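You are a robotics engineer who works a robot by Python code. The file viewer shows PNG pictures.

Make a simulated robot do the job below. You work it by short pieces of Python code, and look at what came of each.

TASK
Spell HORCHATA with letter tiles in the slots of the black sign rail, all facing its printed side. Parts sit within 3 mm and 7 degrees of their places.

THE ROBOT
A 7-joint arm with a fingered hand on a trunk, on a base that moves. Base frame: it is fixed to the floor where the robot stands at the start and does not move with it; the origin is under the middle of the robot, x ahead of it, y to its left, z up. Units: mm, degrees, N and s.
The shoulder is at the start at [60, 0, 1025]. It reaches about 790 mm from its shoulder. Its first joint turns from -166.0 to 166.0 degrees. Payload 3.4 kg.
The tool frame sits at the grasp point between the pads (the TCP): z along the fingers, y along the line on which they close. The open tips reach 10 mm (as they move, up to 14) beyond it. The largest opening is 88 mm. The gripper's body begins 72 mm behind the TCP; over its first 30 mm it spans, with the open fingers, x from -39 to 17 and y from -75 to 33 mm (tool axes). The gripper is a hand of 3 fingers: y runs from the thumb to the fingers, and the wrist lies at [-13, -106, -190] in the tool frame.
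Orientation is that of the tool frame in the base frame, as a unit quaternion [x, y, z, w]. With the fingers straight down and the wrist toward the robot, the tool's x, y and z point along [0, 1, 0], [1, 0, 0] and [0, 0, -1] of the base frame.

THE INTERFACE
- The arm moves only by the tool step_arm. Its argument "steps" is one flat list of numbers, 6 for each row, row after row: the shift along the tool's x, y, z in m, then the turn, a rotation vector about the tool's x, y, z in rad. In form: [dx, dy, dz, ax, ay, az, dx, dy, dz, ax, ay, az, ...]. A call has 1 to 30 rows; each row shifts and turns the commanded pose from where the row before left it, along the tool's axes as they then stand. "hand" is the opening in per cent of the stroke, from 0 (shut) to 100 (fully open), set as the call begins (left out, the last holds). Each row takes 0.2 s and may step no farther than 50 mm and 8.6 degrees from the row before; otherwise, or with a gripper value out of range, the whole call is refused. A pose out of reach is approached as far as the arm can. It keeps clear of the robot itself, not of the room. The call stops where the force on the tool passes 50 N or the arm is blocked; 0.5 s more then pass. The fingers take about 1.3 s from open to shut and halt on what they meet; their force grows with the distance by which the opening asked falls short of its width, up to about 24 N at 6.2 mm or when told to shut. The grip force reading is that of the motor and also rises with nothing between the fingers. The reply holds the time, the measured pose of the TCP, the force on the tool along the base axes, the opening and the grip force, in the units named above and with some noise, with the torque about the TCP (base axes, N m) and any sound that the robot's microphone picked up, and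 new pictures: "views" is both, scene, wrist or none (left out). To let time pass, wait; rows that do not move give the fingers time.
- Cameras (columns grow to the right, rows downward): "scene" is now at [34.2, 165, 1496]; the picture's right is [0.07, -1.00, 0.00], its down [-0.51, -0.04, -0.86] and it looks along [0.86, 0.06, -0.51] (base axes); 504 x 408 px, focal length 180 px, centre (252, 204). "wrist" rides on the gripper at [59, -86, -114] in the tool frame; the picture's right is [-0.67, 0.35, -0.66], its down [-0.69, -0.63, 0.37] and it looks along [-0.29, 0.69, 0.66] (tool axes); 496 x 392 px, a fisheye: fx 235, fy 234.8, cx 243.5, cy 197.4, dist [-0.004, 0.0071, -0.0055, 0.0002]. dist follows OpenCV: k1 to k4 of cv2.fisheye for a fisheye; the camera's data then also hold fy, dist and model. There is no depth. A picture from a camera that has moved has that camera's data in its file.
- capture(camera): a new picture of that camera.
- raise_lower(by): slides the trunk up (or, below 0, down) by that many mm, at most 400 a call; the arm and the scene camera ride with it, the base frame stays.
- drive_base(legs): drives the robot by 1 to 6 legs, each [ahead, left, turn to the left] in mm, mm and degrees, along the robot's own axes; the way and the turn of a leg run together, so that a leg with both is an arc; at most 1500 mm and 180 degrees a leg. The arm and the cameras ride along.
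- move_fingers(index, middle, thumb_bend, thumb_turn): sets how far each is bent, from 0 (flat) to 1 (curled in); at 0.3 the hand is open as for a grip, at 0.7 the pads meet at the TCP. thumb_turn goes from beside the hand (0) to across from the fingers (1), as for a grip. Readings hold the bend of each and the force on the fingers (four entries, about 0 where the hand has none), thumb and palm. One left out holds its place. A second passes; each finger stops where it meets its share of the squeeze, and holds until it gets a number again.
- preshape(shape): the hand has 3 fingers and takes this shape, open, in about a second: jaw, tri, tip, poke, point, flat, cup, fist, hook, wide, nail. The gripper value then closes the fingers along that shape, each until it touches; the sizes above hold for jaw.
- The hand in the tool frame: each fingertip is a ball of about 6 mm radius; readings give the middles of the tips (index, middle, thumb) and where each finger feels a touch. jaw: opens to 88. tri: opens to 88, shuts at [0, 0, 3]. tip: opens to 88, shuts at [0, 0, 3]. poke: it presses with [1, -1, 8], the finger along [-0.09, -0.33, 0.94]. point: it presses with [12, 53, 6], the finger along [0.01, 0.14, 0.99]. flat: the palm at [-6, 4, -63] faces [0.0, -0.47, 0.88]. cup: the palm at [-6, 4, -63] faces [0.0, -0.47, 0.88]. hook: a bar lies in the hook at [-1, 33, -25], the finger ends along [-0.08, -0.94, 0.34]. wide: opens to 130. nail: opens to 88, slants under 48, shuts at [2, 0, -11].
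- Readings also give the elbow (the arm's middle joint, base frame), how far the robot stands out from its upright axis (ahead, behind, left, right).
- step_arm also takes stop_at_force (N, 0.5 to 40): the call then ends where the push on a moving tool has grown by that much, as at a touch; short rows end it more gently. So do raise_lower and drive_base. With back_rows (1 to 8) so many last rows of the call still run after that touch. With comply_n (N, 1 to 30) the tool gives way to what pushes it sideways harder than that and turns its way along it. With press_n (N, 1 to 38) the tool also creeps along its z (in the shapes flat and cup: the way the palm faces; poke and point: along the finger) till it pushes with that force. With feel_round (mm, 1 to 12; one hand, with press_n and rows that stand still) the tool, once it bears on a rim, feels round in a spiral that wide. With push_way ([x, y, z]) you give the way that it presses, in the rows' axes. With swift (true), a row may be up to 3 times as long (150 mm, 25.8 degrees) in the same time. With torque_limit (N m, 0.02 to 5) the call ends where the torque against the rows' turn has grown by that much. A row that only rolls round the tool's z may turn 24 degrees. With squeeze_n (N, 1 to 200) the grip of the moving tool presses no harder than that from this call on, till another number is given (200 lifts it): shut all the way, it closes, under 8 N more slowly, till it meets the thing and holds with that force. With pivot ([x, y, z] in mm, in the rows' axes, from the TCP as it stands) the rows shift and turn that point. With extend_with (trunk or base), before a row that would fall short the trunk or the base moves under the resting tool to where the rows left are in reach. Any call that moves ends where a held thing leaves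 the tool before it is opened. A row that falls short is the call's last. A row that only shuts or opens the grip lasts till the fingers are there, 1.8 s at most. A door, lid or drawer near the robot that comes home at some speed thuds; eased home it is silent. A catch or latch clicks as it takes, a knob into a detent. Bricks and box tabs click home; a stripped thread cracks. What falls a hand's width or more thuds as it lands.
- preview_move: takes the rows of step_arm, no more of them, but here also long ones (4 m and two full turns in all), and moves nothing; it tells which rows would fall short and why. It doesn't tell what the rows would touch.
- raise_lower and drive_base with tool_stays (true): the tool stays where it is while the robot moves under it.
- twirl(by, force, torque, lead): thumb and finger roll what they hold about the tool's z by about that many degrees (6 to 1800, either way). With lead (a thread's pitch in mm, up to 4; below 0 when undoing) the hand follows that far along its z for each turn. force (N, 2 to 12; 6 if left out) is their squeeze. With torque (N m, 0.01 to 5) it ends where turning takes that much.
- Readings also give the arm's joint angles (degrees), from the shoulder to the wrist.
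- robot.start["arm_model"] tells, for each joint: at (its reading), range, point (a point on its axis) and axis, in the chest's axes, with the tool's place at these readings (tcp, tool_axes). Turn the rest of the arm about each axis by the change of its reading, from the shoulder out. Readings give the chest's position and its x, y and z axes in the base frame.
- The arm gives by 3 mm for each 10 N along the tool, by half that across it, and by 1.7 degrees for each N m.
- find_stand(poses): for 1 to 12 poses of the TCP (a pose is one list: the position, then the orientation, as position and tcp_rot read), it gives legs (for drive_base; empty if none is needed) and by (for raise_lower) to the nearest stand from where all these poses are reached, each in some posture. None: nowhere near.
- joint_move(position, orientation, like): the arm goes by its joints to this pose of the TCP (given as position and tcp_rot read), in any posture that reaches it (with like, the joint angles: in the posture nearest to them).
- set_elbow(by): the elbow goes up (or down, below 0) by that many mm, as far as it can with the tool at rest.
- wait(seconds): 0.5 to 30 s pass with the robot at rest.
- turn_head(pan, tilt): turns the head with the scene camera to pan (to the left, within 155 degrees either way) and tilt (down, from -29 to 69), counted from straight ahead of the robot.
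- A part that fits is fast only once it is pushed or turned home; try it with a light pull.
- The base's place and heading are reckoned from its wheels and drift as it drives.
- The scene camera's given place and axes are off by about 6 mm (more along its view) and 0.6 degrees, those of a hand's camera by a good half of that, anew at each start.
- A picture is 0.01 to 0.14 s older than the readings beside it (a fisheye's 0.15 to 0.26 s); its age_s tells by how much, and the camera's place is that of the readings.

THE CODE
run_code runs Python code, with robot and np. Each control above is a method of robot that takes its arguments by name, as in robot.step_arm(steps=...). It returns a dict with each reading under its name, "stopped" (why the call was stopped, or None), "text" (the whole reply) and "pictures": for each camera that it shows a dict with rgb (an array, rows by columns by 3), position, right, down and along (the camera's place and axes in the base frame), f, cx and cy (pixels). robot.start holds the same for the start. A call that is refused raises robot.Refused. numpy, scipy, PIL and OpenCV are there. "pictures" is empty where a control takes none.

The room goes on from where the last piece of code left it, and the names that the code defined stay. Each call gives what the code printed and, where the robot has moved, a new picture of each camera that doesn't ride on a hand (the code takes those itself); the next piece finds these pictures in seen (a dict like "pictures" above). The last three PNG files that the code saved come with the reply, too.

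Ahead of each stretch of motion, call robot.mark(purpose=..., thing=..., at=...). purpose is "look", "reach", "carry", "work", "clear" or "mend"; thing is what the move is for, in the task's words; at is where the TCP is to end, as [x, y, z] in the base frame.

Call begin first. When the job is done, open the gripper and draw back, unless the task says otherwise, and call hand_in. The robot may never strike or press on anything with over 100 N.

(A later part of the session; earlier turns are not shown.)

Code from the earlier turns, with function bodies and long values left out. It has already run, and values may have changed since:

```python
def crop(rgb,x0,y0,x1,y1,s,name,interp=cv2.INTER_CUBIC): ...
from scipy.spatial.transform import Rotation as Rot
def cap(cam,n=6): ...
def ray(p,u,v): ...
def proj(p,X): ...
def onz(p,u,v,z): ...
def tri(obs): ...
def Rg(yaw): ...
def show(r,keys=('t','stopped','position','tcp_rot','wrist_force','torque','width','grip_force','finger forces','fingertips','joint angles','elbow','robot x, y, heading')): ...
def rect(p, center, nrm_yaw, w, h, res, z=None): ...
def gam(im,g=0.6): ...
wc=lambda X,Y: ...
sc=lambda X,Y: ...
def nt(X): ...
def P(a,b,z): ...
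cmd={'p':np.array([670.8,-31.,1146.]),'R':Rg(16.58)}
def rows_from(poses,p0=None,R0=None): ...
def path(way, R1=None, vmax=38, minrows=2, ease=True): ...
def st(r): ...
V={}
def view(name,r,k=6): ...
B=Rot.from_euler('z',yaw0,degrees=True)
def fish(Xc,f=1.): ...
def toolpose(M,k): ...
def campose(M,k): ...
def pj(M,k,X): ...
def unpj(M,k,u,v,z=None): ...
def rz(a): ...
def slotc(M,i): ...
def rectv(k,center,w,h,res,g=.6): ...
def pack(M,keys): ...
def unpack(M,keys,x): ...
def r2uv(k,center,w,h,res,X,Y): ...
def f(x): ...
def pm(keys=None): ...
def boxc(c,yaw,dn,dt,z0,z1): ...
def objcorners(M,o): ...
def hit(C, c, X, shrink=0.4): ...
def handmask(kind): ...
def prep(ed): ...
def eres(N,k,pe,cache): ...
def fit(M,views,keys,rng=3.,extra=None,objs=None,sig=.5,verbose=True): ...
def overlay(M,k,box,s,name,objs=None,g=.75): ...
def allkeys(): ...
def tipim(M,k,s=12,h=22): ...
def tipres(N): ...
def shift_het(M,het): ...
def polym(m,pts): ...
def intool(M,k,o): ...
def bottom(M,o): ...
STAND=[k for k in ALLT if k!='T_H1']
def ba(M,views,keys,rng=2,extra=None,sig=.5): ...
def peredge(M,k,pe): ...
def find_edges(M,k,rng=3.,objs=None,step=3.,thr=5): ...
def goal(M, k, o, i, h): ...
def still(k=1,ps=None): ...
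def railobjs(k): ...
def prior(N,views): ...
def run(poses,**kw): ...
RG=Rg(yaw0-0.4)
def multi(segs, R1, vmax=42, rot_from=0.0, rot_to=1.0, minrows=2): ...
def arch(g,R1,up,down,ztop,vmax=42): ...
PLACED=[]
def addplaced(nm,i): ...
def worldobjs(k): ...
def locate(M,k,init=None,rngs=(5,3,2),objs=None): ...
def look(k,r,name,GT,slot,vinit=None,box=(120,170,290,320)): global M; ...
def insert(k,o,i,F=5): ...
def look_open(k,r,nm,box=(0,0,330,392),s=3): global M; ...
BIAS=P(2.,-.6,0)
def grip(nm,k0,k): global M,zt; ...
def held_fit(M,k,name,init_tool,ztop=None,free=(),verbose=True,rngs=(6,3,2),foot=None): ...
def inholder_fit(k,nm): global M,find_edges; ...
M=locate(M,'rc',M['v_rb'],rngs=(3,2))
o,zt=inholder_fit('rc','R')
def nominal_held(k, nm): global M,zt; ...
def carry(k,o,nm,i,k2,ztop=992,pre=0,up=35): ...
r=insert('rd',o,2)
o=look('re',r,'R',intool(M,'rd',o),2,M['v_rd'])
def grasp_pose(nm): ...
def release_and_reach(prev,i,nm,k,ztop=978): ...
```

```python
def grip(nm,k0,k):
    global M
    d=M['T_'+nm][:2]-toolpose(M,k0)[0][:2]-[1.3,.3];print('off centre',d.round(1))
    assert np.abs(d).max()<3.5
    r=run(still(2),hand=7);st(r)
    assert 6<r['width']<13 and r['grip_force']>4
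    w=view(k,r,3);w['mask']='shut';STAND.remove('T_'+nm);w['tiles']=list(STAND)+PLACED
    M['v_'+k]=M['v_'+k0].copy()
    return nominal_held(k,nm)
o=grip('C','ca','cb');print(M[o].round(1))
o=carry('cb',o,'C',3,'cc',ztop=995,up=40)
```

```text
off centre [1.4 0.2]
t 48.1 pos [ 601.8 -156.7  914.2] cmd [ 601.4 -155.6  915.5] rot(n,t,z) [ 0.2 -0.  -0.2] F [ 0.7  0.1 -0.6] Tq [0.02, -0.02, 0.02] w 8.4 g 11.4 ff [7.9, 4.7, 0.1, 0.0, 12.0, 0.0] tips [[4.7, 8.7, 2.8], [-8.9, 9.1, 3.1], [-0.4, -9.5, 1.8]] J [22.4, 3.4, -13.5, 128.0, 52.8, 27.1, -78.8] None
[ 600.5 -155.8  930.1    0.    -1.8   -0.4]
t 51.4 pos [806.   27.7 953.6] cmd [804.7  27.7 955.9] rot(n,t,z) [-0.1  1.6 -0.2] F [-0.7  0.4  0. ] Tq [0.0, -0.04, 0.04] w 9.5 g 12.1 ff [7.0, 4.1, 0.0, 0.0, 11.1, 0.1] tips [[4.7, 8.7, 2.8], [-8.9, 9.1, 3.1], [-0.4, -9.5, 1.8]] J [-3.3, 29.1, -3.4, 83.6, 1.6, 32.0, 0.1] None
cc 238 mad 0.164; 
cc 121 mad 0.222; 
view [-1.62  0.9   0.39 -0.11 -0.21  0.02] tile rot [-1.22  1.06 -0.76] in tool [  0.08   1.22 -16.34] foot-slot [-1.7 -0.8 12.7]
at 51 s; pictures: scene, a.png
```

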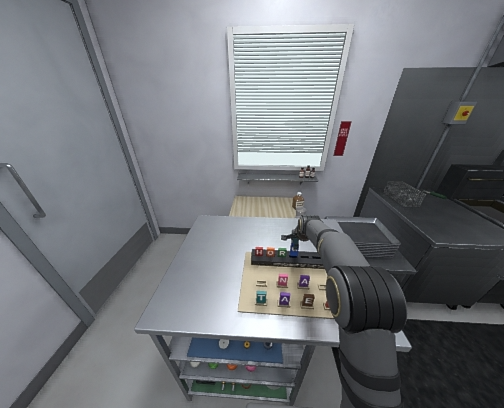

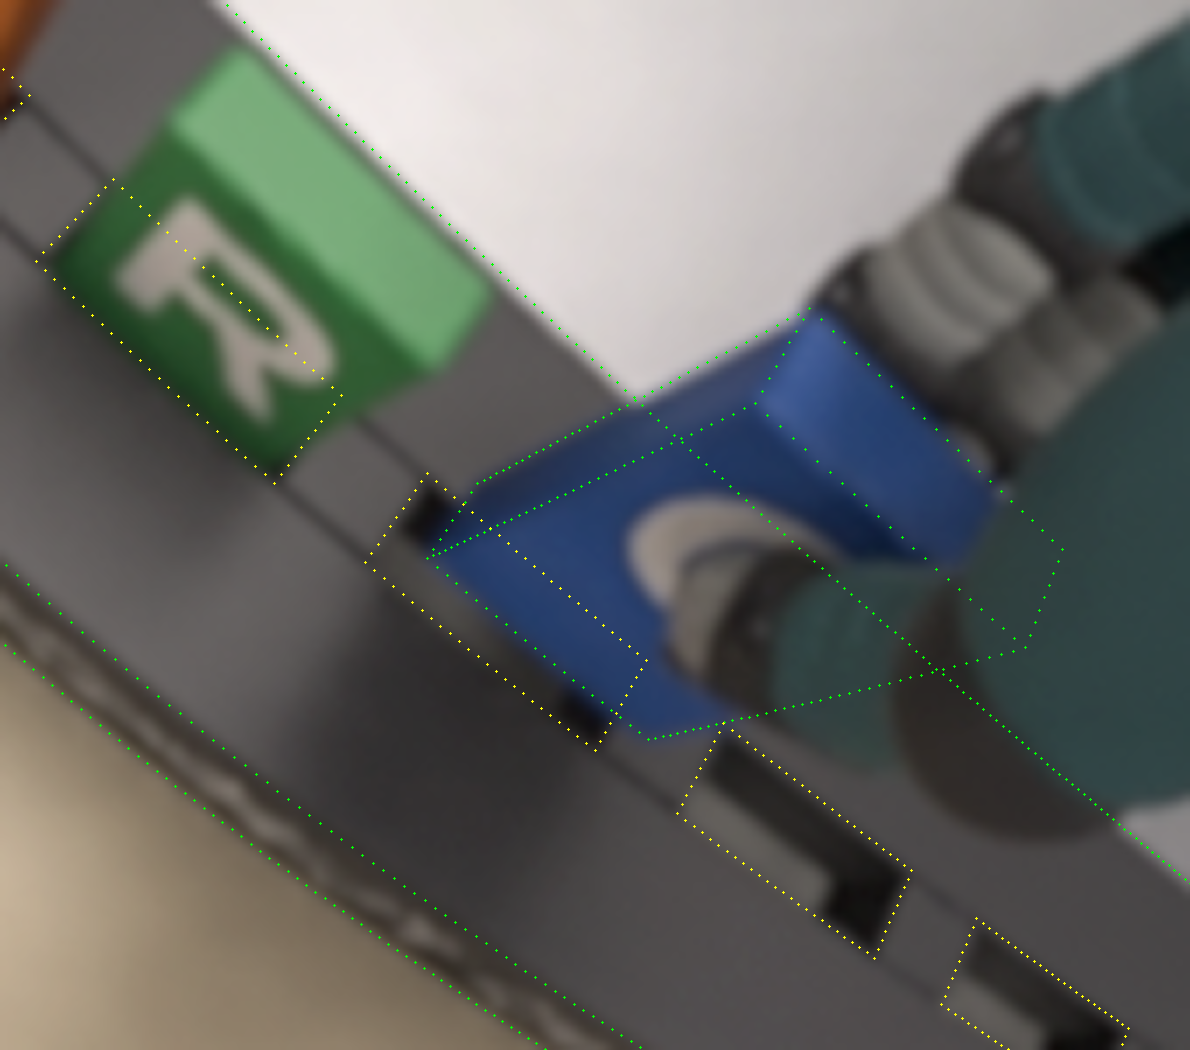

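```python
def tie_z(k,nm,o,i):
    # blend the picture's height with the arm's reading, then refit the rest
    global M
    G=intool(M,k,o);z=.5*(toolpose(M,k)[0][2]+V[k]['r']['position'][2]+.9)
    M=fit(M,[k],['v_'+k],2,objs=worldobjs(k),extra=lambda N:[(toolpose(N,k)[0][2]-z)/.03],verbose=False)
    p_,R_=toolpose(M,k);M[o]=np.r_[p_+R_.apply(G[0]),(R_*G[1]).as_rotvec(degrees=True)]
    print('tied: view',M['v_'+k].round(2),'rot',M[o][3:].round(1),'foot-slot',(bottom(M,o)-slotc(M,i)).round(1))
tie_z('cc','C',o,3)
def insert(k,o,i,F=4):
    gp,gR=goal(M,k,o,i,0)
    h=(bottom(M,o)-slotc(M,i))[2]
    ps=[(gp+[0,0,z],gR) for z in (min(h-4,8),3,-2,-7,-12,-15.5,-17.5,-19,-20)]
    r=run(ps,stop_at_force=F);st(r);print('depth by command',round(cmd['p'][2]-gp[2],1),'by reading',round(r['position'][2]-V[k]['r']['position'][2]+h,1));return r
r=insert('cc',o,3)
o=look('cd',r,'C',intool(M,'cc',o),3,M['v_cc'])
```

```text
tied: view [-1.31  0.94 -0.47 -0.26 -0.15  0.01] rot [-1.4  1.1 -0.8] foot-slot [-1.5 -0.9 11.9]
t 53.9 pos [805.2  26.6 923.9] cmd [805.3  27.5 924. ] rot(n,t,z) [1.4 0.3 0.2] F [ 0.4 -0.   2.6] Tq [0.0, -0.03, 0.03] w 8.5 g 12.4 ff [7.6, 4.6, 0.0, 0.0, 12.0, 0.2] tips [[4.0, 8.9, 3.2], [-8.9, 9.1, 3.1], [-0.4, -9.5, 1.8]] J [-0.9, 30.9, -1.1, 87.3, 4.1, 25.3, -2.8] None
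depth by command -20.0 by reading -17.8
cd 204 mad 0.127; 
cd 40 mad 0.095; 
view [-0.91  0.94  0.37  0.05 -0.29  0.19] tile rot [0.66 0.06 0.72] in tool [ -0.34   1.32 -16.22] foot-slot [  0.4   0.2 -19.3]
at 54 s; pictures: scene, a.png
```

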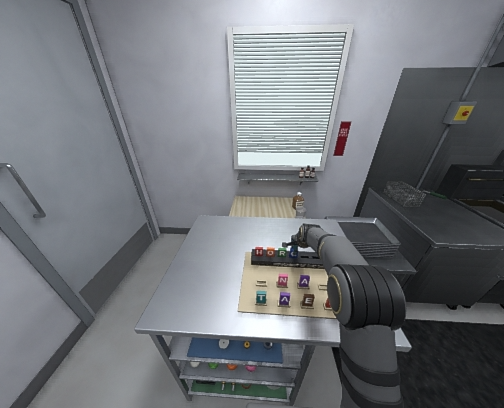

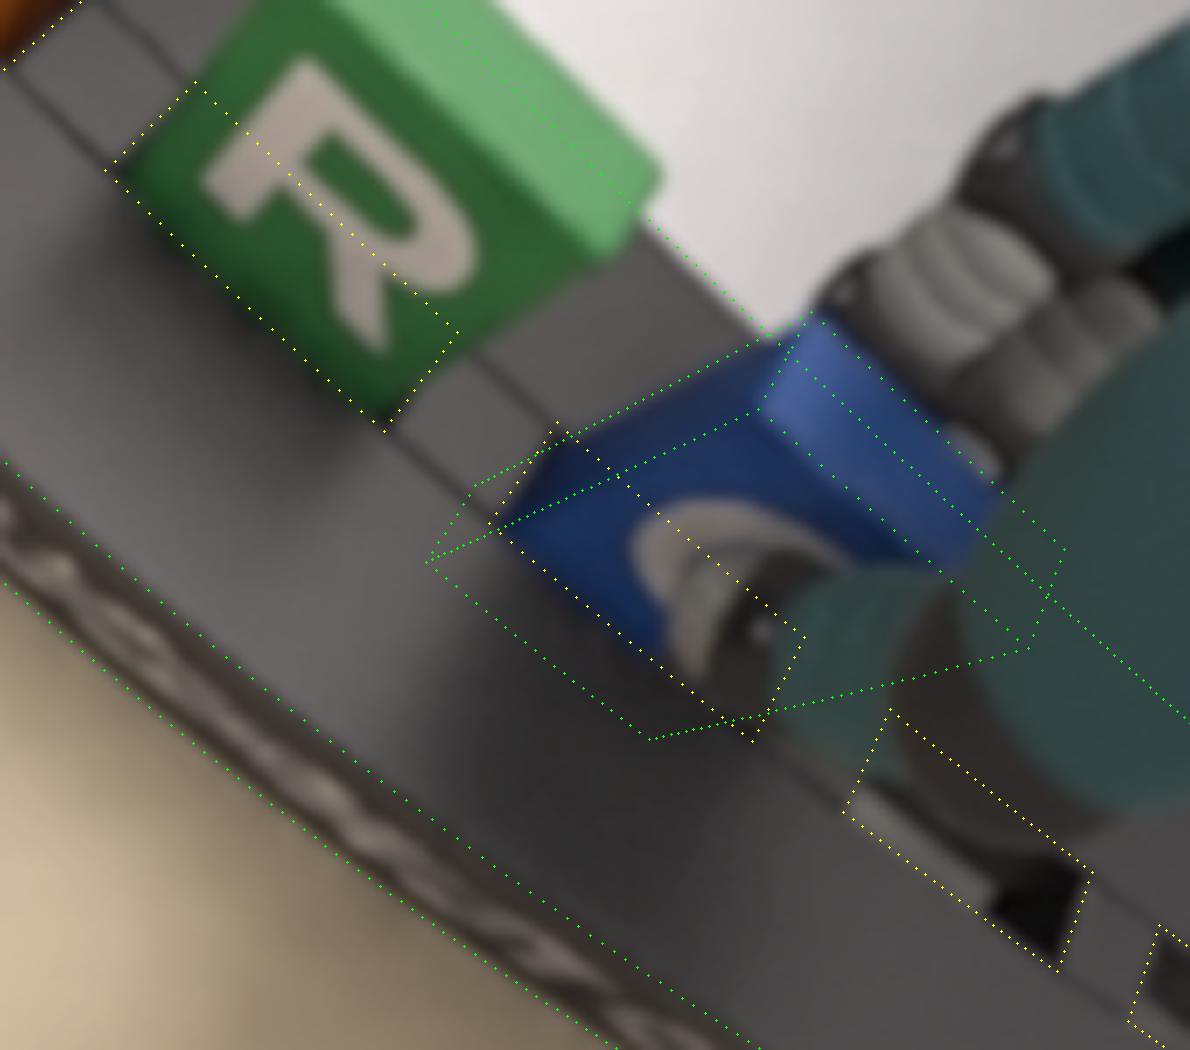

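```python
def grasp_pose(nm):
    c=M['T_'+nm];return P(c[0]-0.3+0.003*(c[1]+50),c[1]-0.3-(0.005*c[1]),916)
release_and_reach('C',3,'H2','ha')
```

```text
t 55.3 pos [806.2  27.7 922.1] cmd [805.3  27.5 924. ] rot(n,t,z) [1.4 0.3 0.2] F [ 0.1 -0.  -0.1] Tq [0.02, -0.02, -0.02] w 35.7 g 0.1 ff [0.0, 0.1, 0.0, 0.0, 0.0, 0.0] tips [[4.7, 24.6, 2.6], [-8.9, 23.6, 2.7], [-0.2, -24.7, 1.5]] J [-0.8, 31.0, -1.1, 87.4, 4.2, 25.1, -2.9] None
every row is in reach
fingertips at the last pose, as now be
t 58.6 pos [604.7 -76.9 915.1] cmd [603.6 -75.9 916. ] rot(n,t,z) [-0.1 -0.1 -0.2] F [-0.1  0.   0.5] Tq [0.0, -0.02, 0.02] w 36.5 g 0.1 ff [0.1, 0.1, 0.1, 0.1, 0.0, 0.0] tips [[4.7, 24.6, 2.6], [-9.3, 24.7, 3.6], [-0.3, -24.6, 2.0]] J [9.0, -4.3, -12.2, 136.3, 42.6, 17.2, -58.8] None
ha 395 mad 0.141; 
ha 39 mad 0.142; 
[-0.82 -1.36 -1.23 -0.06  0.2   0.2 ] tool [602.8 -77.2 914.8] tile [603.4 -76.1  -2.7]
at 59 s; pictures: scene, a.png
```

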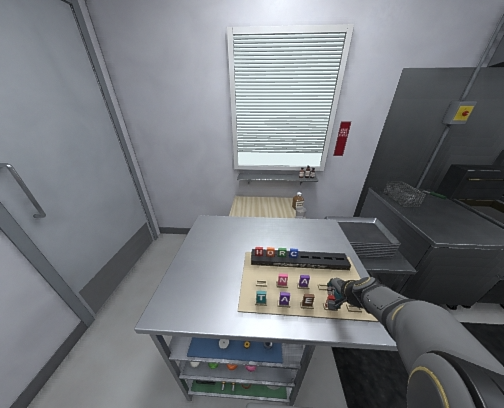

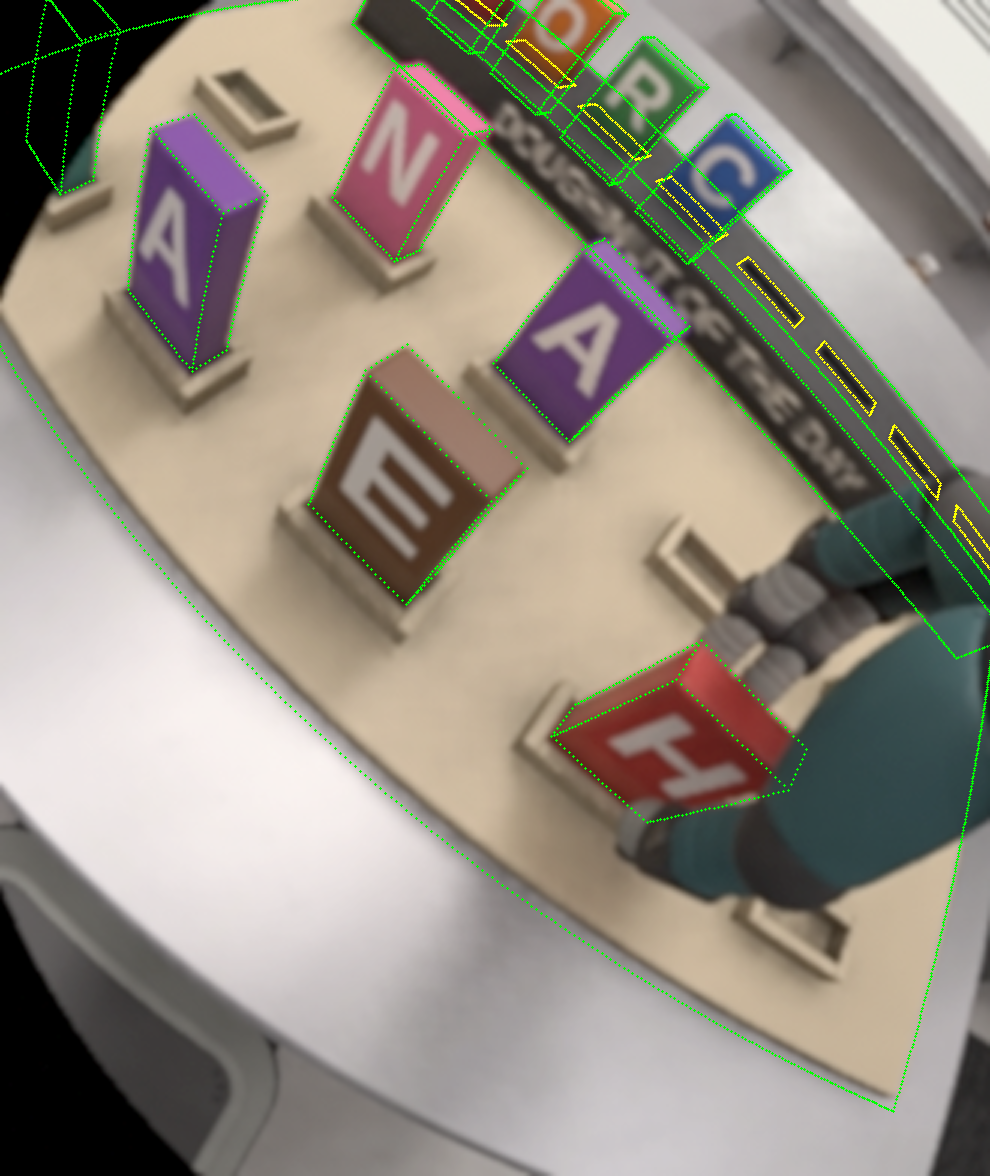

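```python
o=grip('H2','ha','hb');print(M[o].round(1))
o=carry('hb',o,'H2',4,'hc',ztop=985,up=35)
tie_z('hc','H2',o,4)
```

```text
off centre [-0.7  0.8]
t 60.7 pos [605.6 -75.4 913.5] cmd [603.6 -75.9 916. ] rot(n,t,z) [-0.1 -0.1 -0.2] F [-0.3  0.2  0.8] Tq [0.03, -0.02, -0.02] w 9.8 g 13.4 ff [8.3, 4.4, 0.0, 0.0, 12.8, 0.0] tips [[4.8, 9.1, 3.2], [-9.1, 10.2, 3.1], [0.0, -10.1, 2.0]] J [8.9, -4.2, -12.1, 136.2, 42.7, 17.1, -58.7] None
[604.3 -76.1 930.1   0.    0.8  -0.4]
t 64.3 pos [806.1 -23.3 957.6] cmd [804.1 -22.8 956.5] rot(n,t,z) [-0.1 -0.6 -0.3] F [0.2 0.1 0.5] Tq [0.01, 0.03, 0.03] w 9.5 g 11.9 ff [6.1, 3.5, 0.1, 0.0, 9.5, 0.0] tips [[5.4, 10.2, 3.3], [-9.1, 10.2, 3.1], [1.1, -9.8, 2.9]] J [4.2, 28.1, -1.8, 85.5, 8.2, 29.1, -11.1] None
hc 202 mad 0.14; 
hc 135 mad 0.142; 
view [ 0.08  0.88  1.14 -0.07 -0.16  0.1 ] tile rot [-0.62  0.58 -1.55] in tool [  0.55   1.66 -15.47] foot-slot [-0.1 -0.1 13.3]
tied: view [-0.05  0.98  1.55  0.01 -0.16  0.12] rot [-0.5  0.6 -1.5] foot-slot [-0.2  0.1 13.7]
at 64 s; pictures: scene, a.png
```

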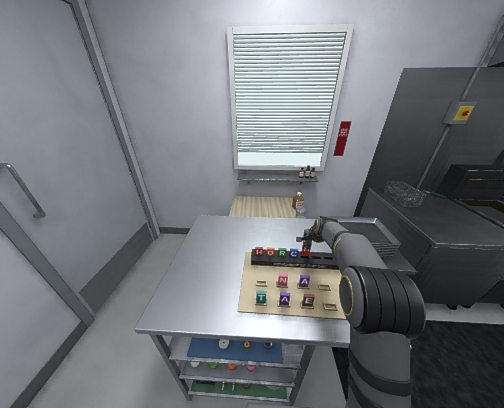

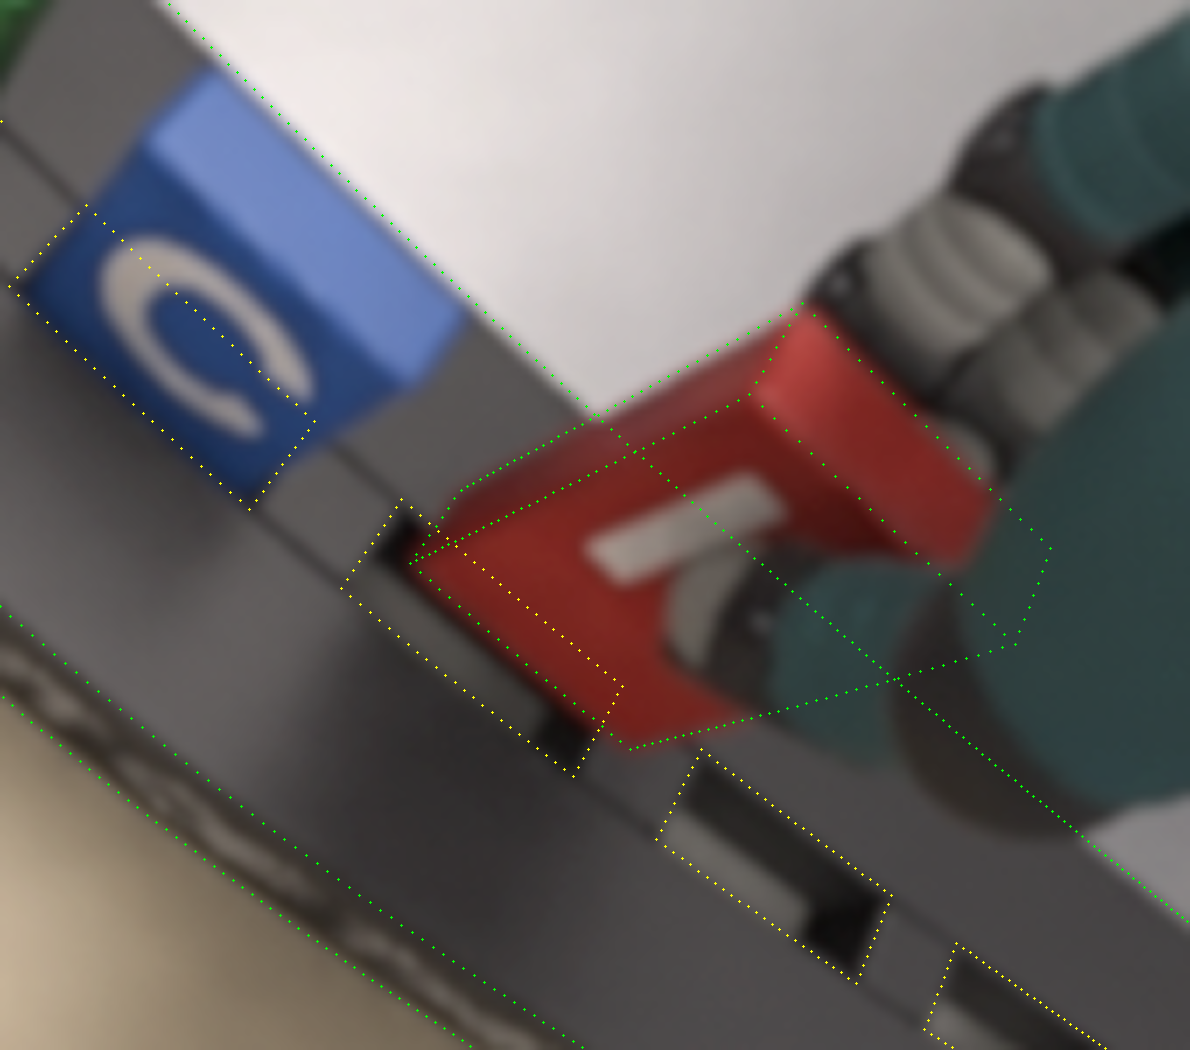

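```python
r=insert('hc',o,4)
o=look('hd',r,'H2',intool(M,'hc',o),4,M['v_hc'])
```

```text
STOPPED stopped in row 9: the force on the tool changed by as much a off line 1.0
t 66.9 pos [806.4 -23.8 926.6] cmd [803.9 -23.2 926.6] rot(n,t,z) [ 0.5 -1.3  0.8] F [-1.2  1.4  1.2] Tq [0.01, -0.03, -0.01] w 10.2 g 15.7 ff [9.4, 4.8, 0.1, 0.0, 14.5, 0.0] tips [[3.9, 10.4, 2.3], [-8.8, 9.8, 2.4], [1.1, -9.8, 2.9]] J [7.1, 30.3, 1.2, 88.5, 10.7, 23.6, -15.4] stopped in row 9: the force on the tool changed by as much as was asked; the commanded pose now lies on the row's line, as far along as the tool got
depth by command -16.2 by reading -17.3
hd 166 mad 0.135; 
hd 47 mad 0.144; 
view [-0.38  0.81 -0.73 -0.13 -0.16  0.1 ] tile rot [0.44 0.47 0.95] in tool [ -0.02   2.38 -15.34] foot-slot [ -0.1  -0.2 -18.6]
at 67 s; pictures: scene, a.png
```

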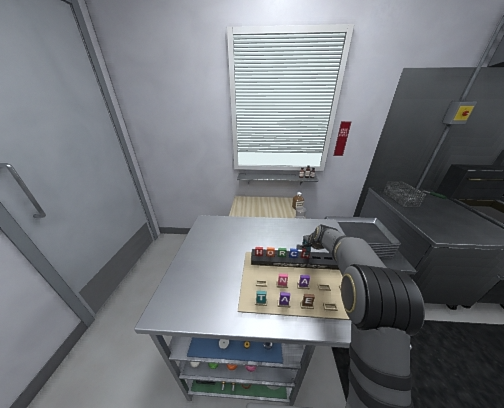

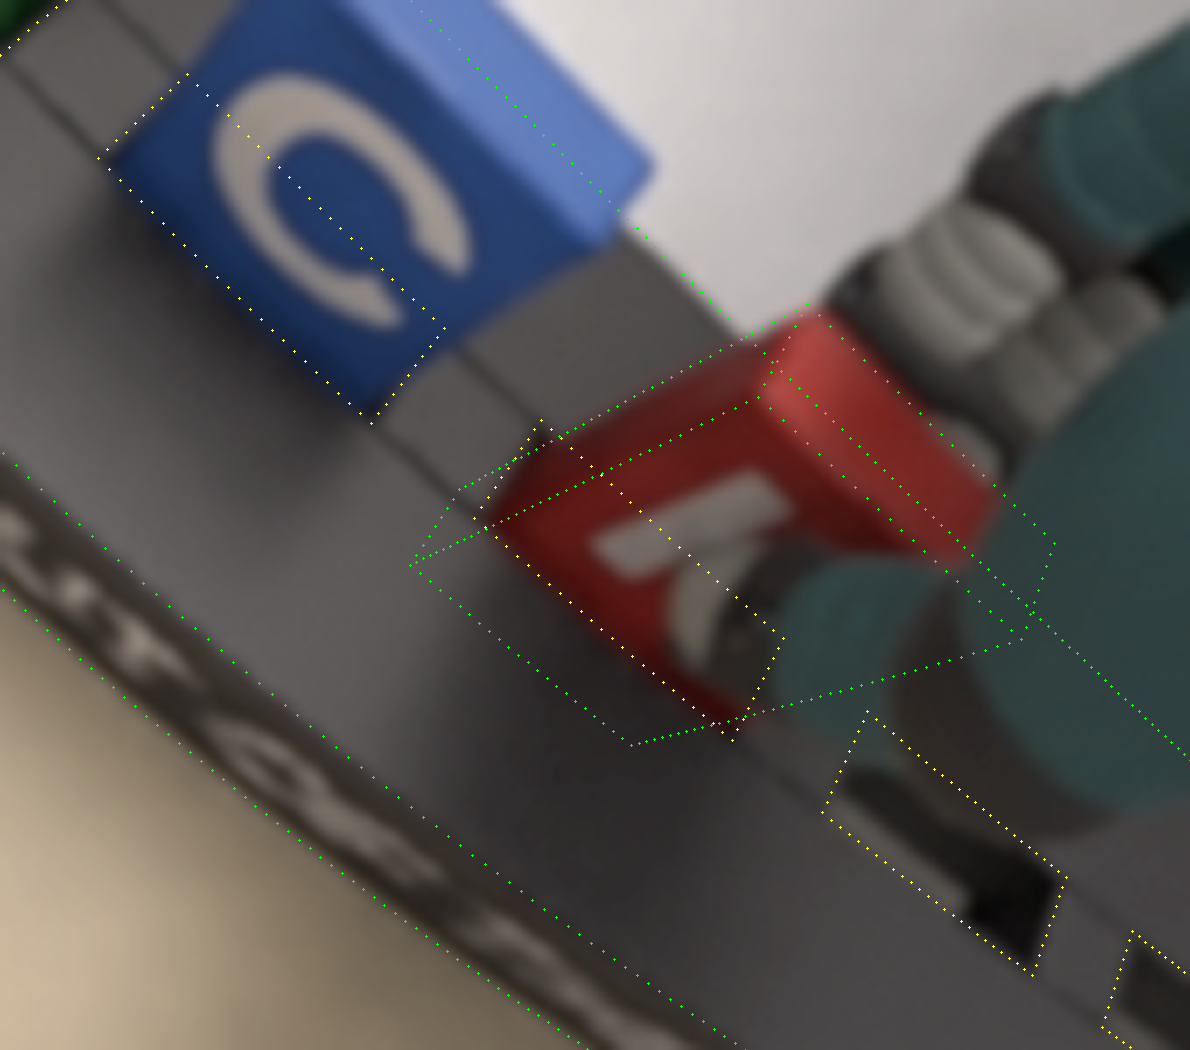

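```python
def grasp_pose(nm):
    c=M['T_'+nm];return P(c[0]-0.8+0.003*(c[1]+50),c[1]-0.1-(0.005*c[1]),916)
release_and_reach('H2',4,'A1','aa',ztop=972)
```

```text
t 68.3 pos [806.6 -24.  926.1] cmd [803.9 -23.2 926.6] rot(n,t,z) [ 0.3 -1.2  1. ] F [ 0.2  0.4 -0.1] Tq [0.01, -0.02, 0.01] w 36.6 g 0.0 ff [0.1, 0.1, 0.1, 0.1, 0.0, 0.1] tips [[5.5, 24.4, 3.0], [-9.9, 23.5, 2.7], [0.4, -24.6, 1.5]] J [7.1, 30.3, 1.2, 88.5, 10.7, 23.6, -15.4] None
every row is in reach
fingertips at the last pose, as now be
t 70.3 pos [681.3   2.7 915.3] cmd [678.6   3.3 916. ] rot(n,t,z) [ 0.2  0.1 -0.2] F [ 0.5 -0.1  0.7] Tq [0.01, 0.0, 0.0] w 37.2 g 0.1 ff [0.0, 0.1, 0.0, 0.0, 0.1, 0.1] tips [[5.5, 24.4, 3.0], [-9.9, 23.5, 2.7], [0.4, -24.6, 1.5]] J [3.5, 7.5, 0.3, 122.8, 8.6, 12.9, -10.6] None
aa 302 mad 0.268; 
aa 38 mad 0.11; 
[ 0.13 -0.19 -0.62  0.31  0.11  0.04] tool [678.7   3.1 915.4] tile [678.2   3.6  -3.2]
at 70 s; pictures: scene, a.png
```

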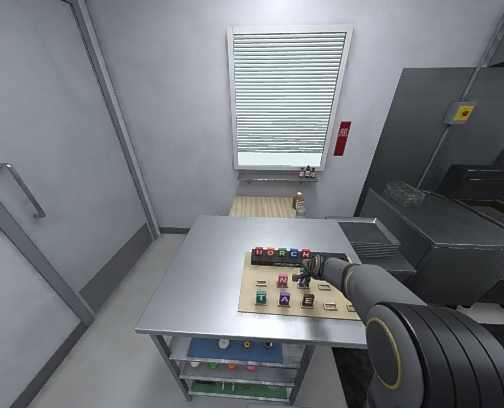

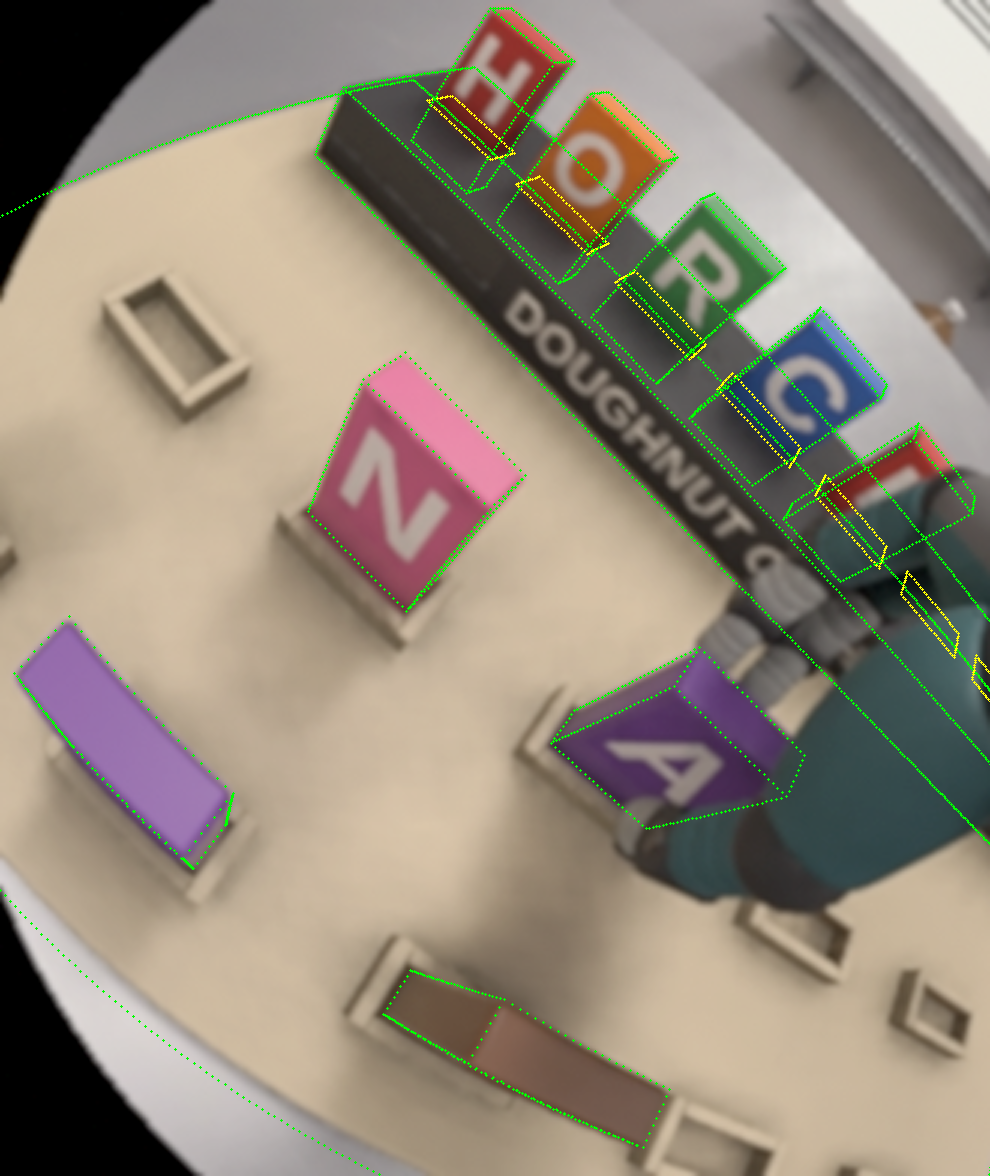

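```python
o=grip('A1','aa','ab');print(M[o].round(1))
o=carry('ab',o,'A1',5,'ac',ztop=985,up=35)
tie_z('ac','A1',o,5)
```

```text
off centre [-1.8  0.2]
t 72.0 pos [681.4   3.3 913.1] cmd [678.6   3.3 916. ] rot(n,t,z) [ 0.2  0.1 -0.2] F [-0.7  0.2  0. ] Tq [-0.03, -0.02, 0.02] w 11.5 g 15.8 ff [8.8, 4.4, 0.1, 0.1, 13.3, 0.0] tips [[5.4, 10.2, 3.4], [-9.1, 10.9, 2.6], [0.2, -9.1, 1.1]] J [3.7, 7.7, 0.4, 122.7, 8.8, 12.9, -10.8] None
[680.6   3.6 930.    0.    2.3  -0.4]
t 74.4 pos [804.  -72.9 955.1] cmd [803.3 -72.6 956.9] rot(n,t,z) [ 0.2 -2.2 -0.3] F [ 0.2  0.  -0.7] Tq [-0.03, 0.0, -0.01] w 10.8 g 15.7 ff [8.9, 4.1, 0.0, 0.1, 13.1, 0.0] tips [[5.4, 10.2, 3.4], [-8.4, 10.1, 2.8], [0.2, -9.1, 1.1]] J [12.3, 28.6, 0.3, 85.6, 15.9, 28.1, -23.4] None
ac 169 mad 0.136; 
ac 133 mad 0.093; 
view [-1.05  0.44 -1.24  0.08 -0.14  0.07] tile rot [-1.06  0.23 -0.64] in tool [ -0.15   3.77 -14.99] foot-slot [ 0.5 -1.6 10.9]
tied: view [-1.13  0.46 -1.06  0.12 -0.14  0.08] rot [-1.   0.2 -0.6] foot-slot [ 0.4 -1.5 11.1]
at 74 s; pictures: scene, a.png
```

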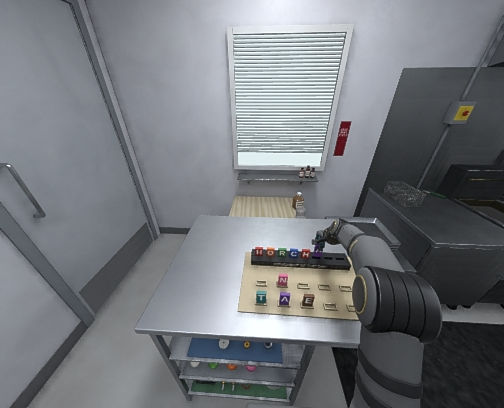

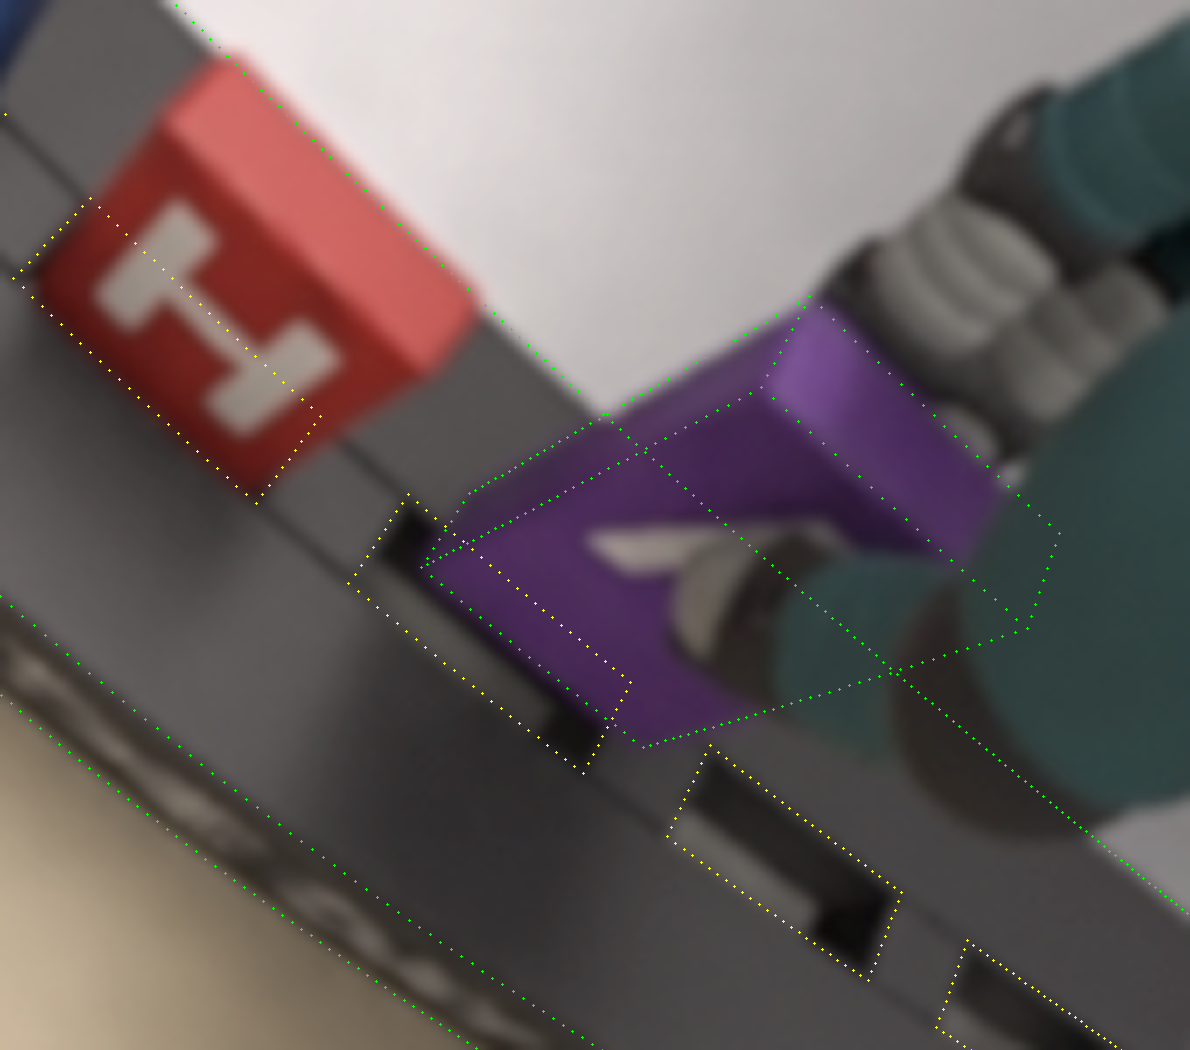

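```python
r=insert('ac',o,5)
o=look('ad',r,'A1',intool(M,'ac',o),5,M['v_ac'])
```

```text
t 76.6 pos [804.3 -72.1 925.8] cmd [802.8 -71.9 925.8] rot(n,t,z) [ 0.9 -2.6 -0.2] F [0.2 0.2 1.3] Tq [0.01, -0.02, 0.0] w 10.8 g 16.4 ff [8.9, 4.4, 0.0, 0.0, 13.4, 0.0] tips [[5.4, 10.2, 3.4], [-8.4, 10.1, 2.8], [0.2, -9.1, 1.1]] J [14.6, 31.1, 2.9, 88.0, 18.4, 23.3, -26.5] None
depth by command -20.0 by reading -18.2
ad 133 mad 0.118; 
ad 38 mad 0.15; 
view [ 0.07  0.52 -0.19  0.02 -0.15 -0.13] tile rot [0.52 0.41 0.46] in tool [ -0.41   4.08 -14.74] foot-slot [  1.1   0.4 -19.4]
at 77 s; pictures: scene, a.png
```

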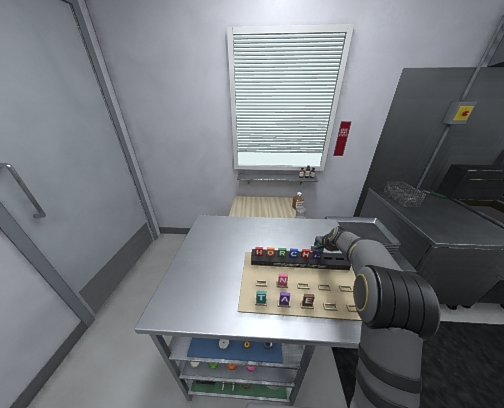

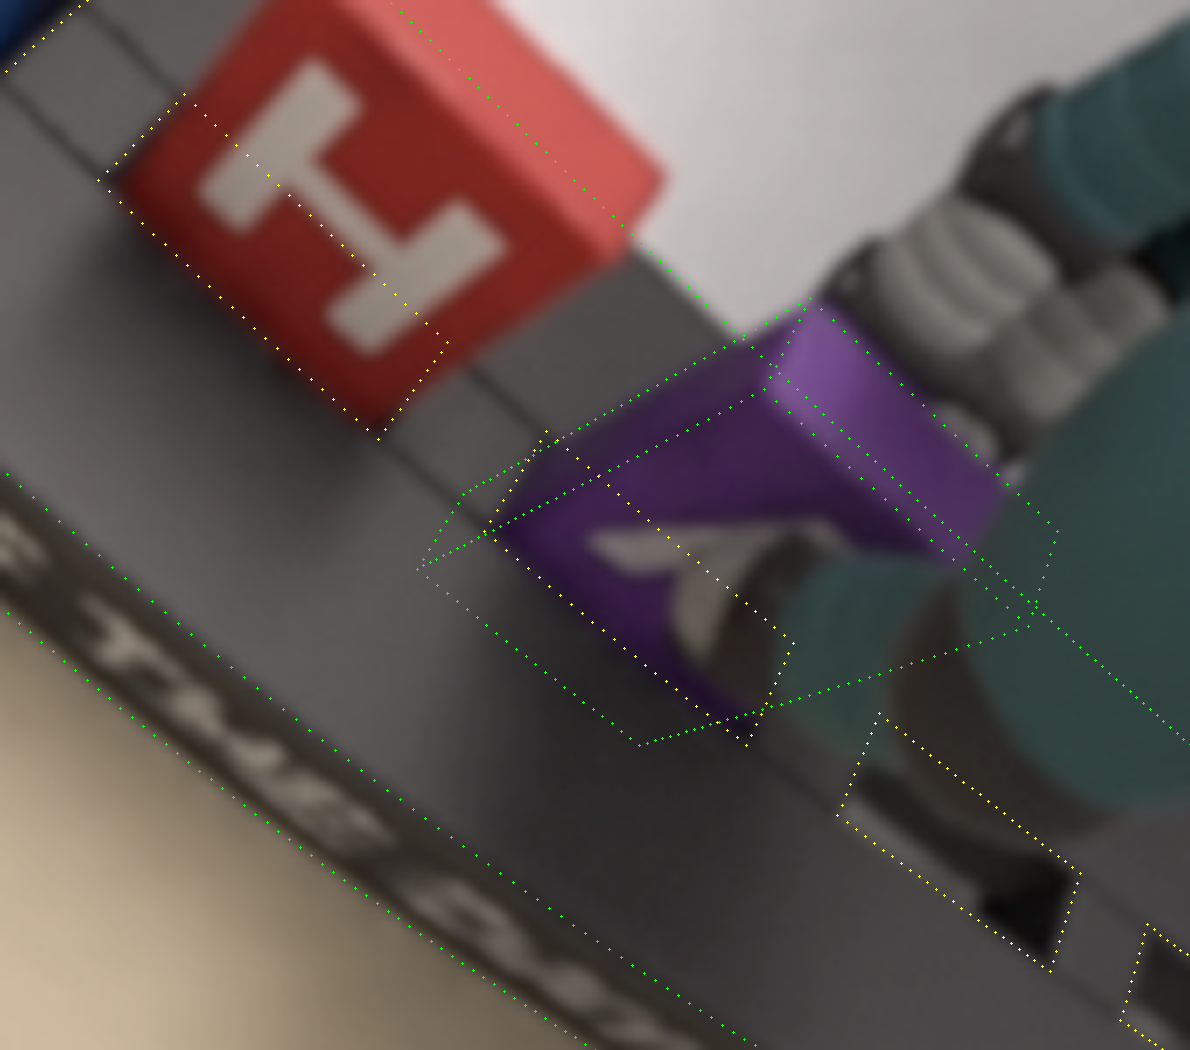

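```python
def grasp_pose(nm):
    c=M['T_'+nm];return P(c[0]-1.3+0.003*(c[1]+50),c[1]-0.1-(0.003*c[1]),916)
release_and_reach('A1',5,'T','ta',ztop=980)
```

```text
t 78.1 pos [803.5 -72.6 924.4] cmd [802.8 -71.9 925.8] rot(n,t,z) [ 0.9 -2.6 -0.2] F [-0.7 -0.3  0.2] Tq [-0.01, 0.02, 0.01] w 37.0 g 0.0 ff [0.0, 0.1, 0.0, 0.0, 0.1, 0.0] tips [[4.5, 24.4, 3.1], [-8.7, 24.6, 3.3], [-0.2, -23.6, 2.1]] J [14.6, 31.1, 2.9, 88.1, 18.4, 23.2, -26.5] None
every row is in reach
fingertips at the last pose, as now be
t 81.6 pos [608.2 163.6 916.2] cmd [604.6 162.4 916. ] rot(n,t,z) [ 0.   0.2 -0.3] F [-0.  -0.8 -0.8] Tq [-0.01, 0.0, -0.01] w 37.7 g 0.0 ff [0.1, 0.0, 0.0, 0.0, 0.0, 0.1] tips [[4.5, 24.4, 3.1], [-9.8, 25.1, 3.3], [-0.7, -24.9, 2.3]] J [-18.1, 0.0, 11.1, 131.4, -49.3, 23.0, 71.5] None
ta 181 mad 0.189; 
ta 38 mad 0.129; 
[-1.05  0.14  1.53  0.33  0.37  0.22] tool [603.6 162.5 917.5] tile [604.4 163.4  -2.5]
at 82 s; pictures: scene, a.png
```

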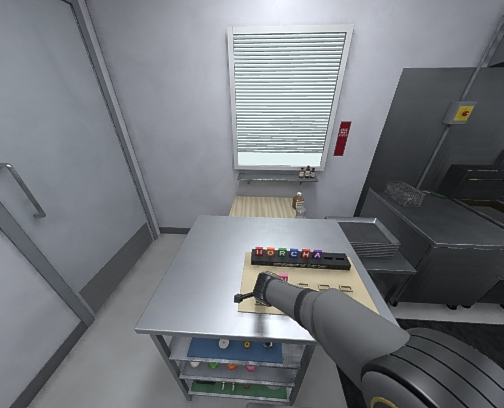

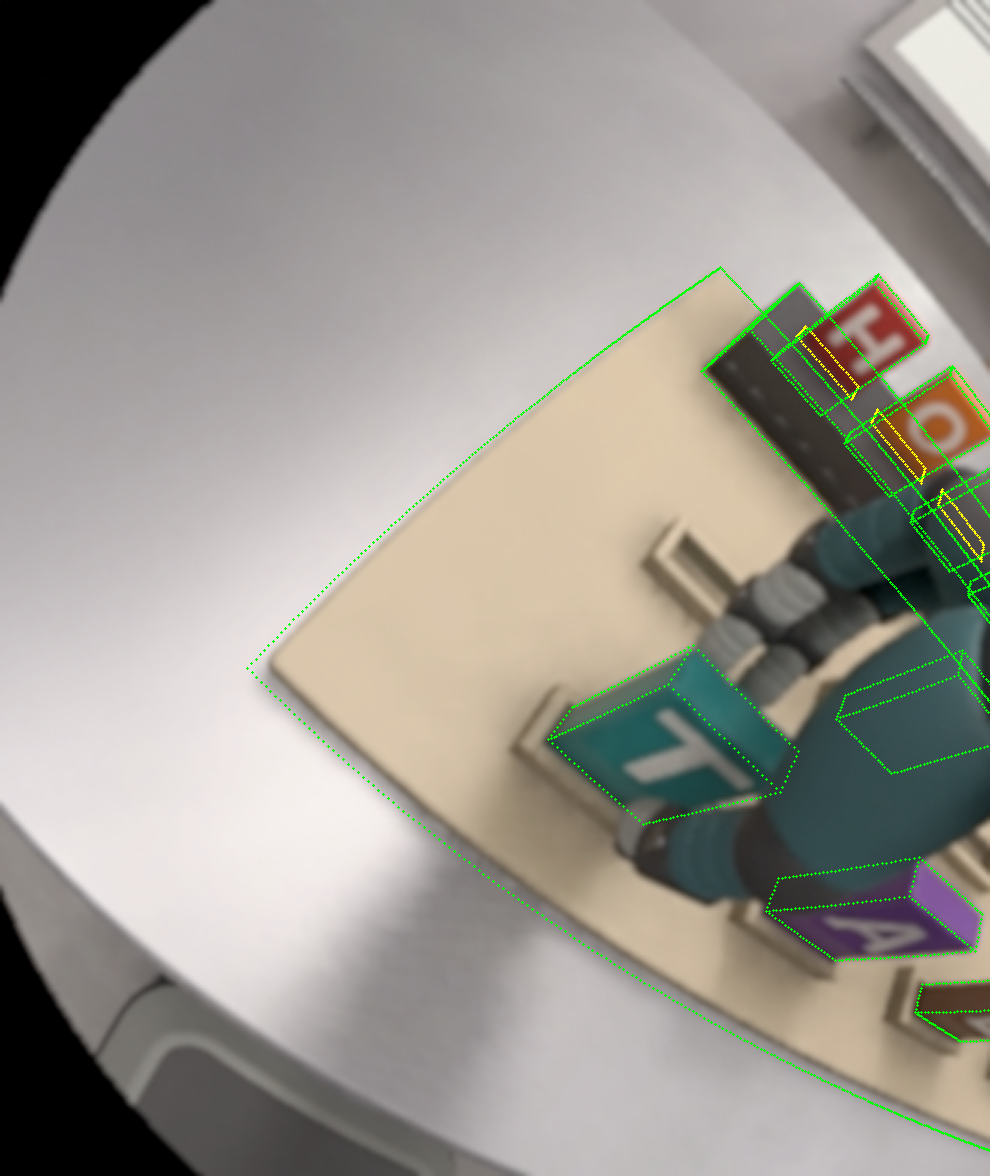

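```python
o=grip('T','ta','tb');print(M[o].round(1))
o=carry('tb',o,'T',6,'tc',ztop=1003,up=45)
tie_z('tc','T',o,6)
```

```text
off centre [-0.5  0.6]
t 83.4 pos [608.2 163.6 916.2] cmd [604.6 162.4 916. ] rot(n,t,z) [ 0.   0.2 -0.3] F [-0.4 -0.6  0.3] Tq [0.03, -0.02, 0.02] w 9.2 g 13.6 ff [9.4, 4.5, 0.0, 0.0, 13.6, 0.1] tips [[4.6, 9.2, 2.8], [-8.9, 9.2, 2.0], [-0.2, -10.3, 1.8]] J [-18.2, -0.1, 11.1, 131.5, -49.3, 23.0, 71.5] None
[605.  163.4 930.1   0.    0.6  -0.4]
t 87.3 pos [ 805.  -123.2  958.6] cmd [ 803.5 -123.1  958.2] rot(n,t,z) [ 0.  -0.4 -0.3] F [0.7 0.2 0.1] Tq [0.01, 0.0, 0.01] w 8.4 g 9.8 ff [5.7, 2.8, 0.0, 0.0, 8.4, 0.1] tips [[6.2, 8.5, 3.4], [-8.7, 9.4, 2.8], [-0.1, -10.8, 1.9]] J [12.7, 32.9, -7.3, 78.0, 25.2, 35.5, -33.4] None
tc 136 mad 0.174; 
tc 135 mad 0.144; 
view [ 0.64  0.19  2.12 -0.09 -0.16 -0.01] tile rot [ 0.29 -1.07  2.5 ] in tool [  0.36   1.02 -13.03] foot-slot [ 1.7 -0.3 13.5]
tied: view [ 0.8   0.06  1.73 -0.15 -0.14 -0.02] rot [ 0.2 -1.   2.5] foot-slot [ 1.8 -0.5 13.1]
at 87 s; pictures: scene, a.png
```

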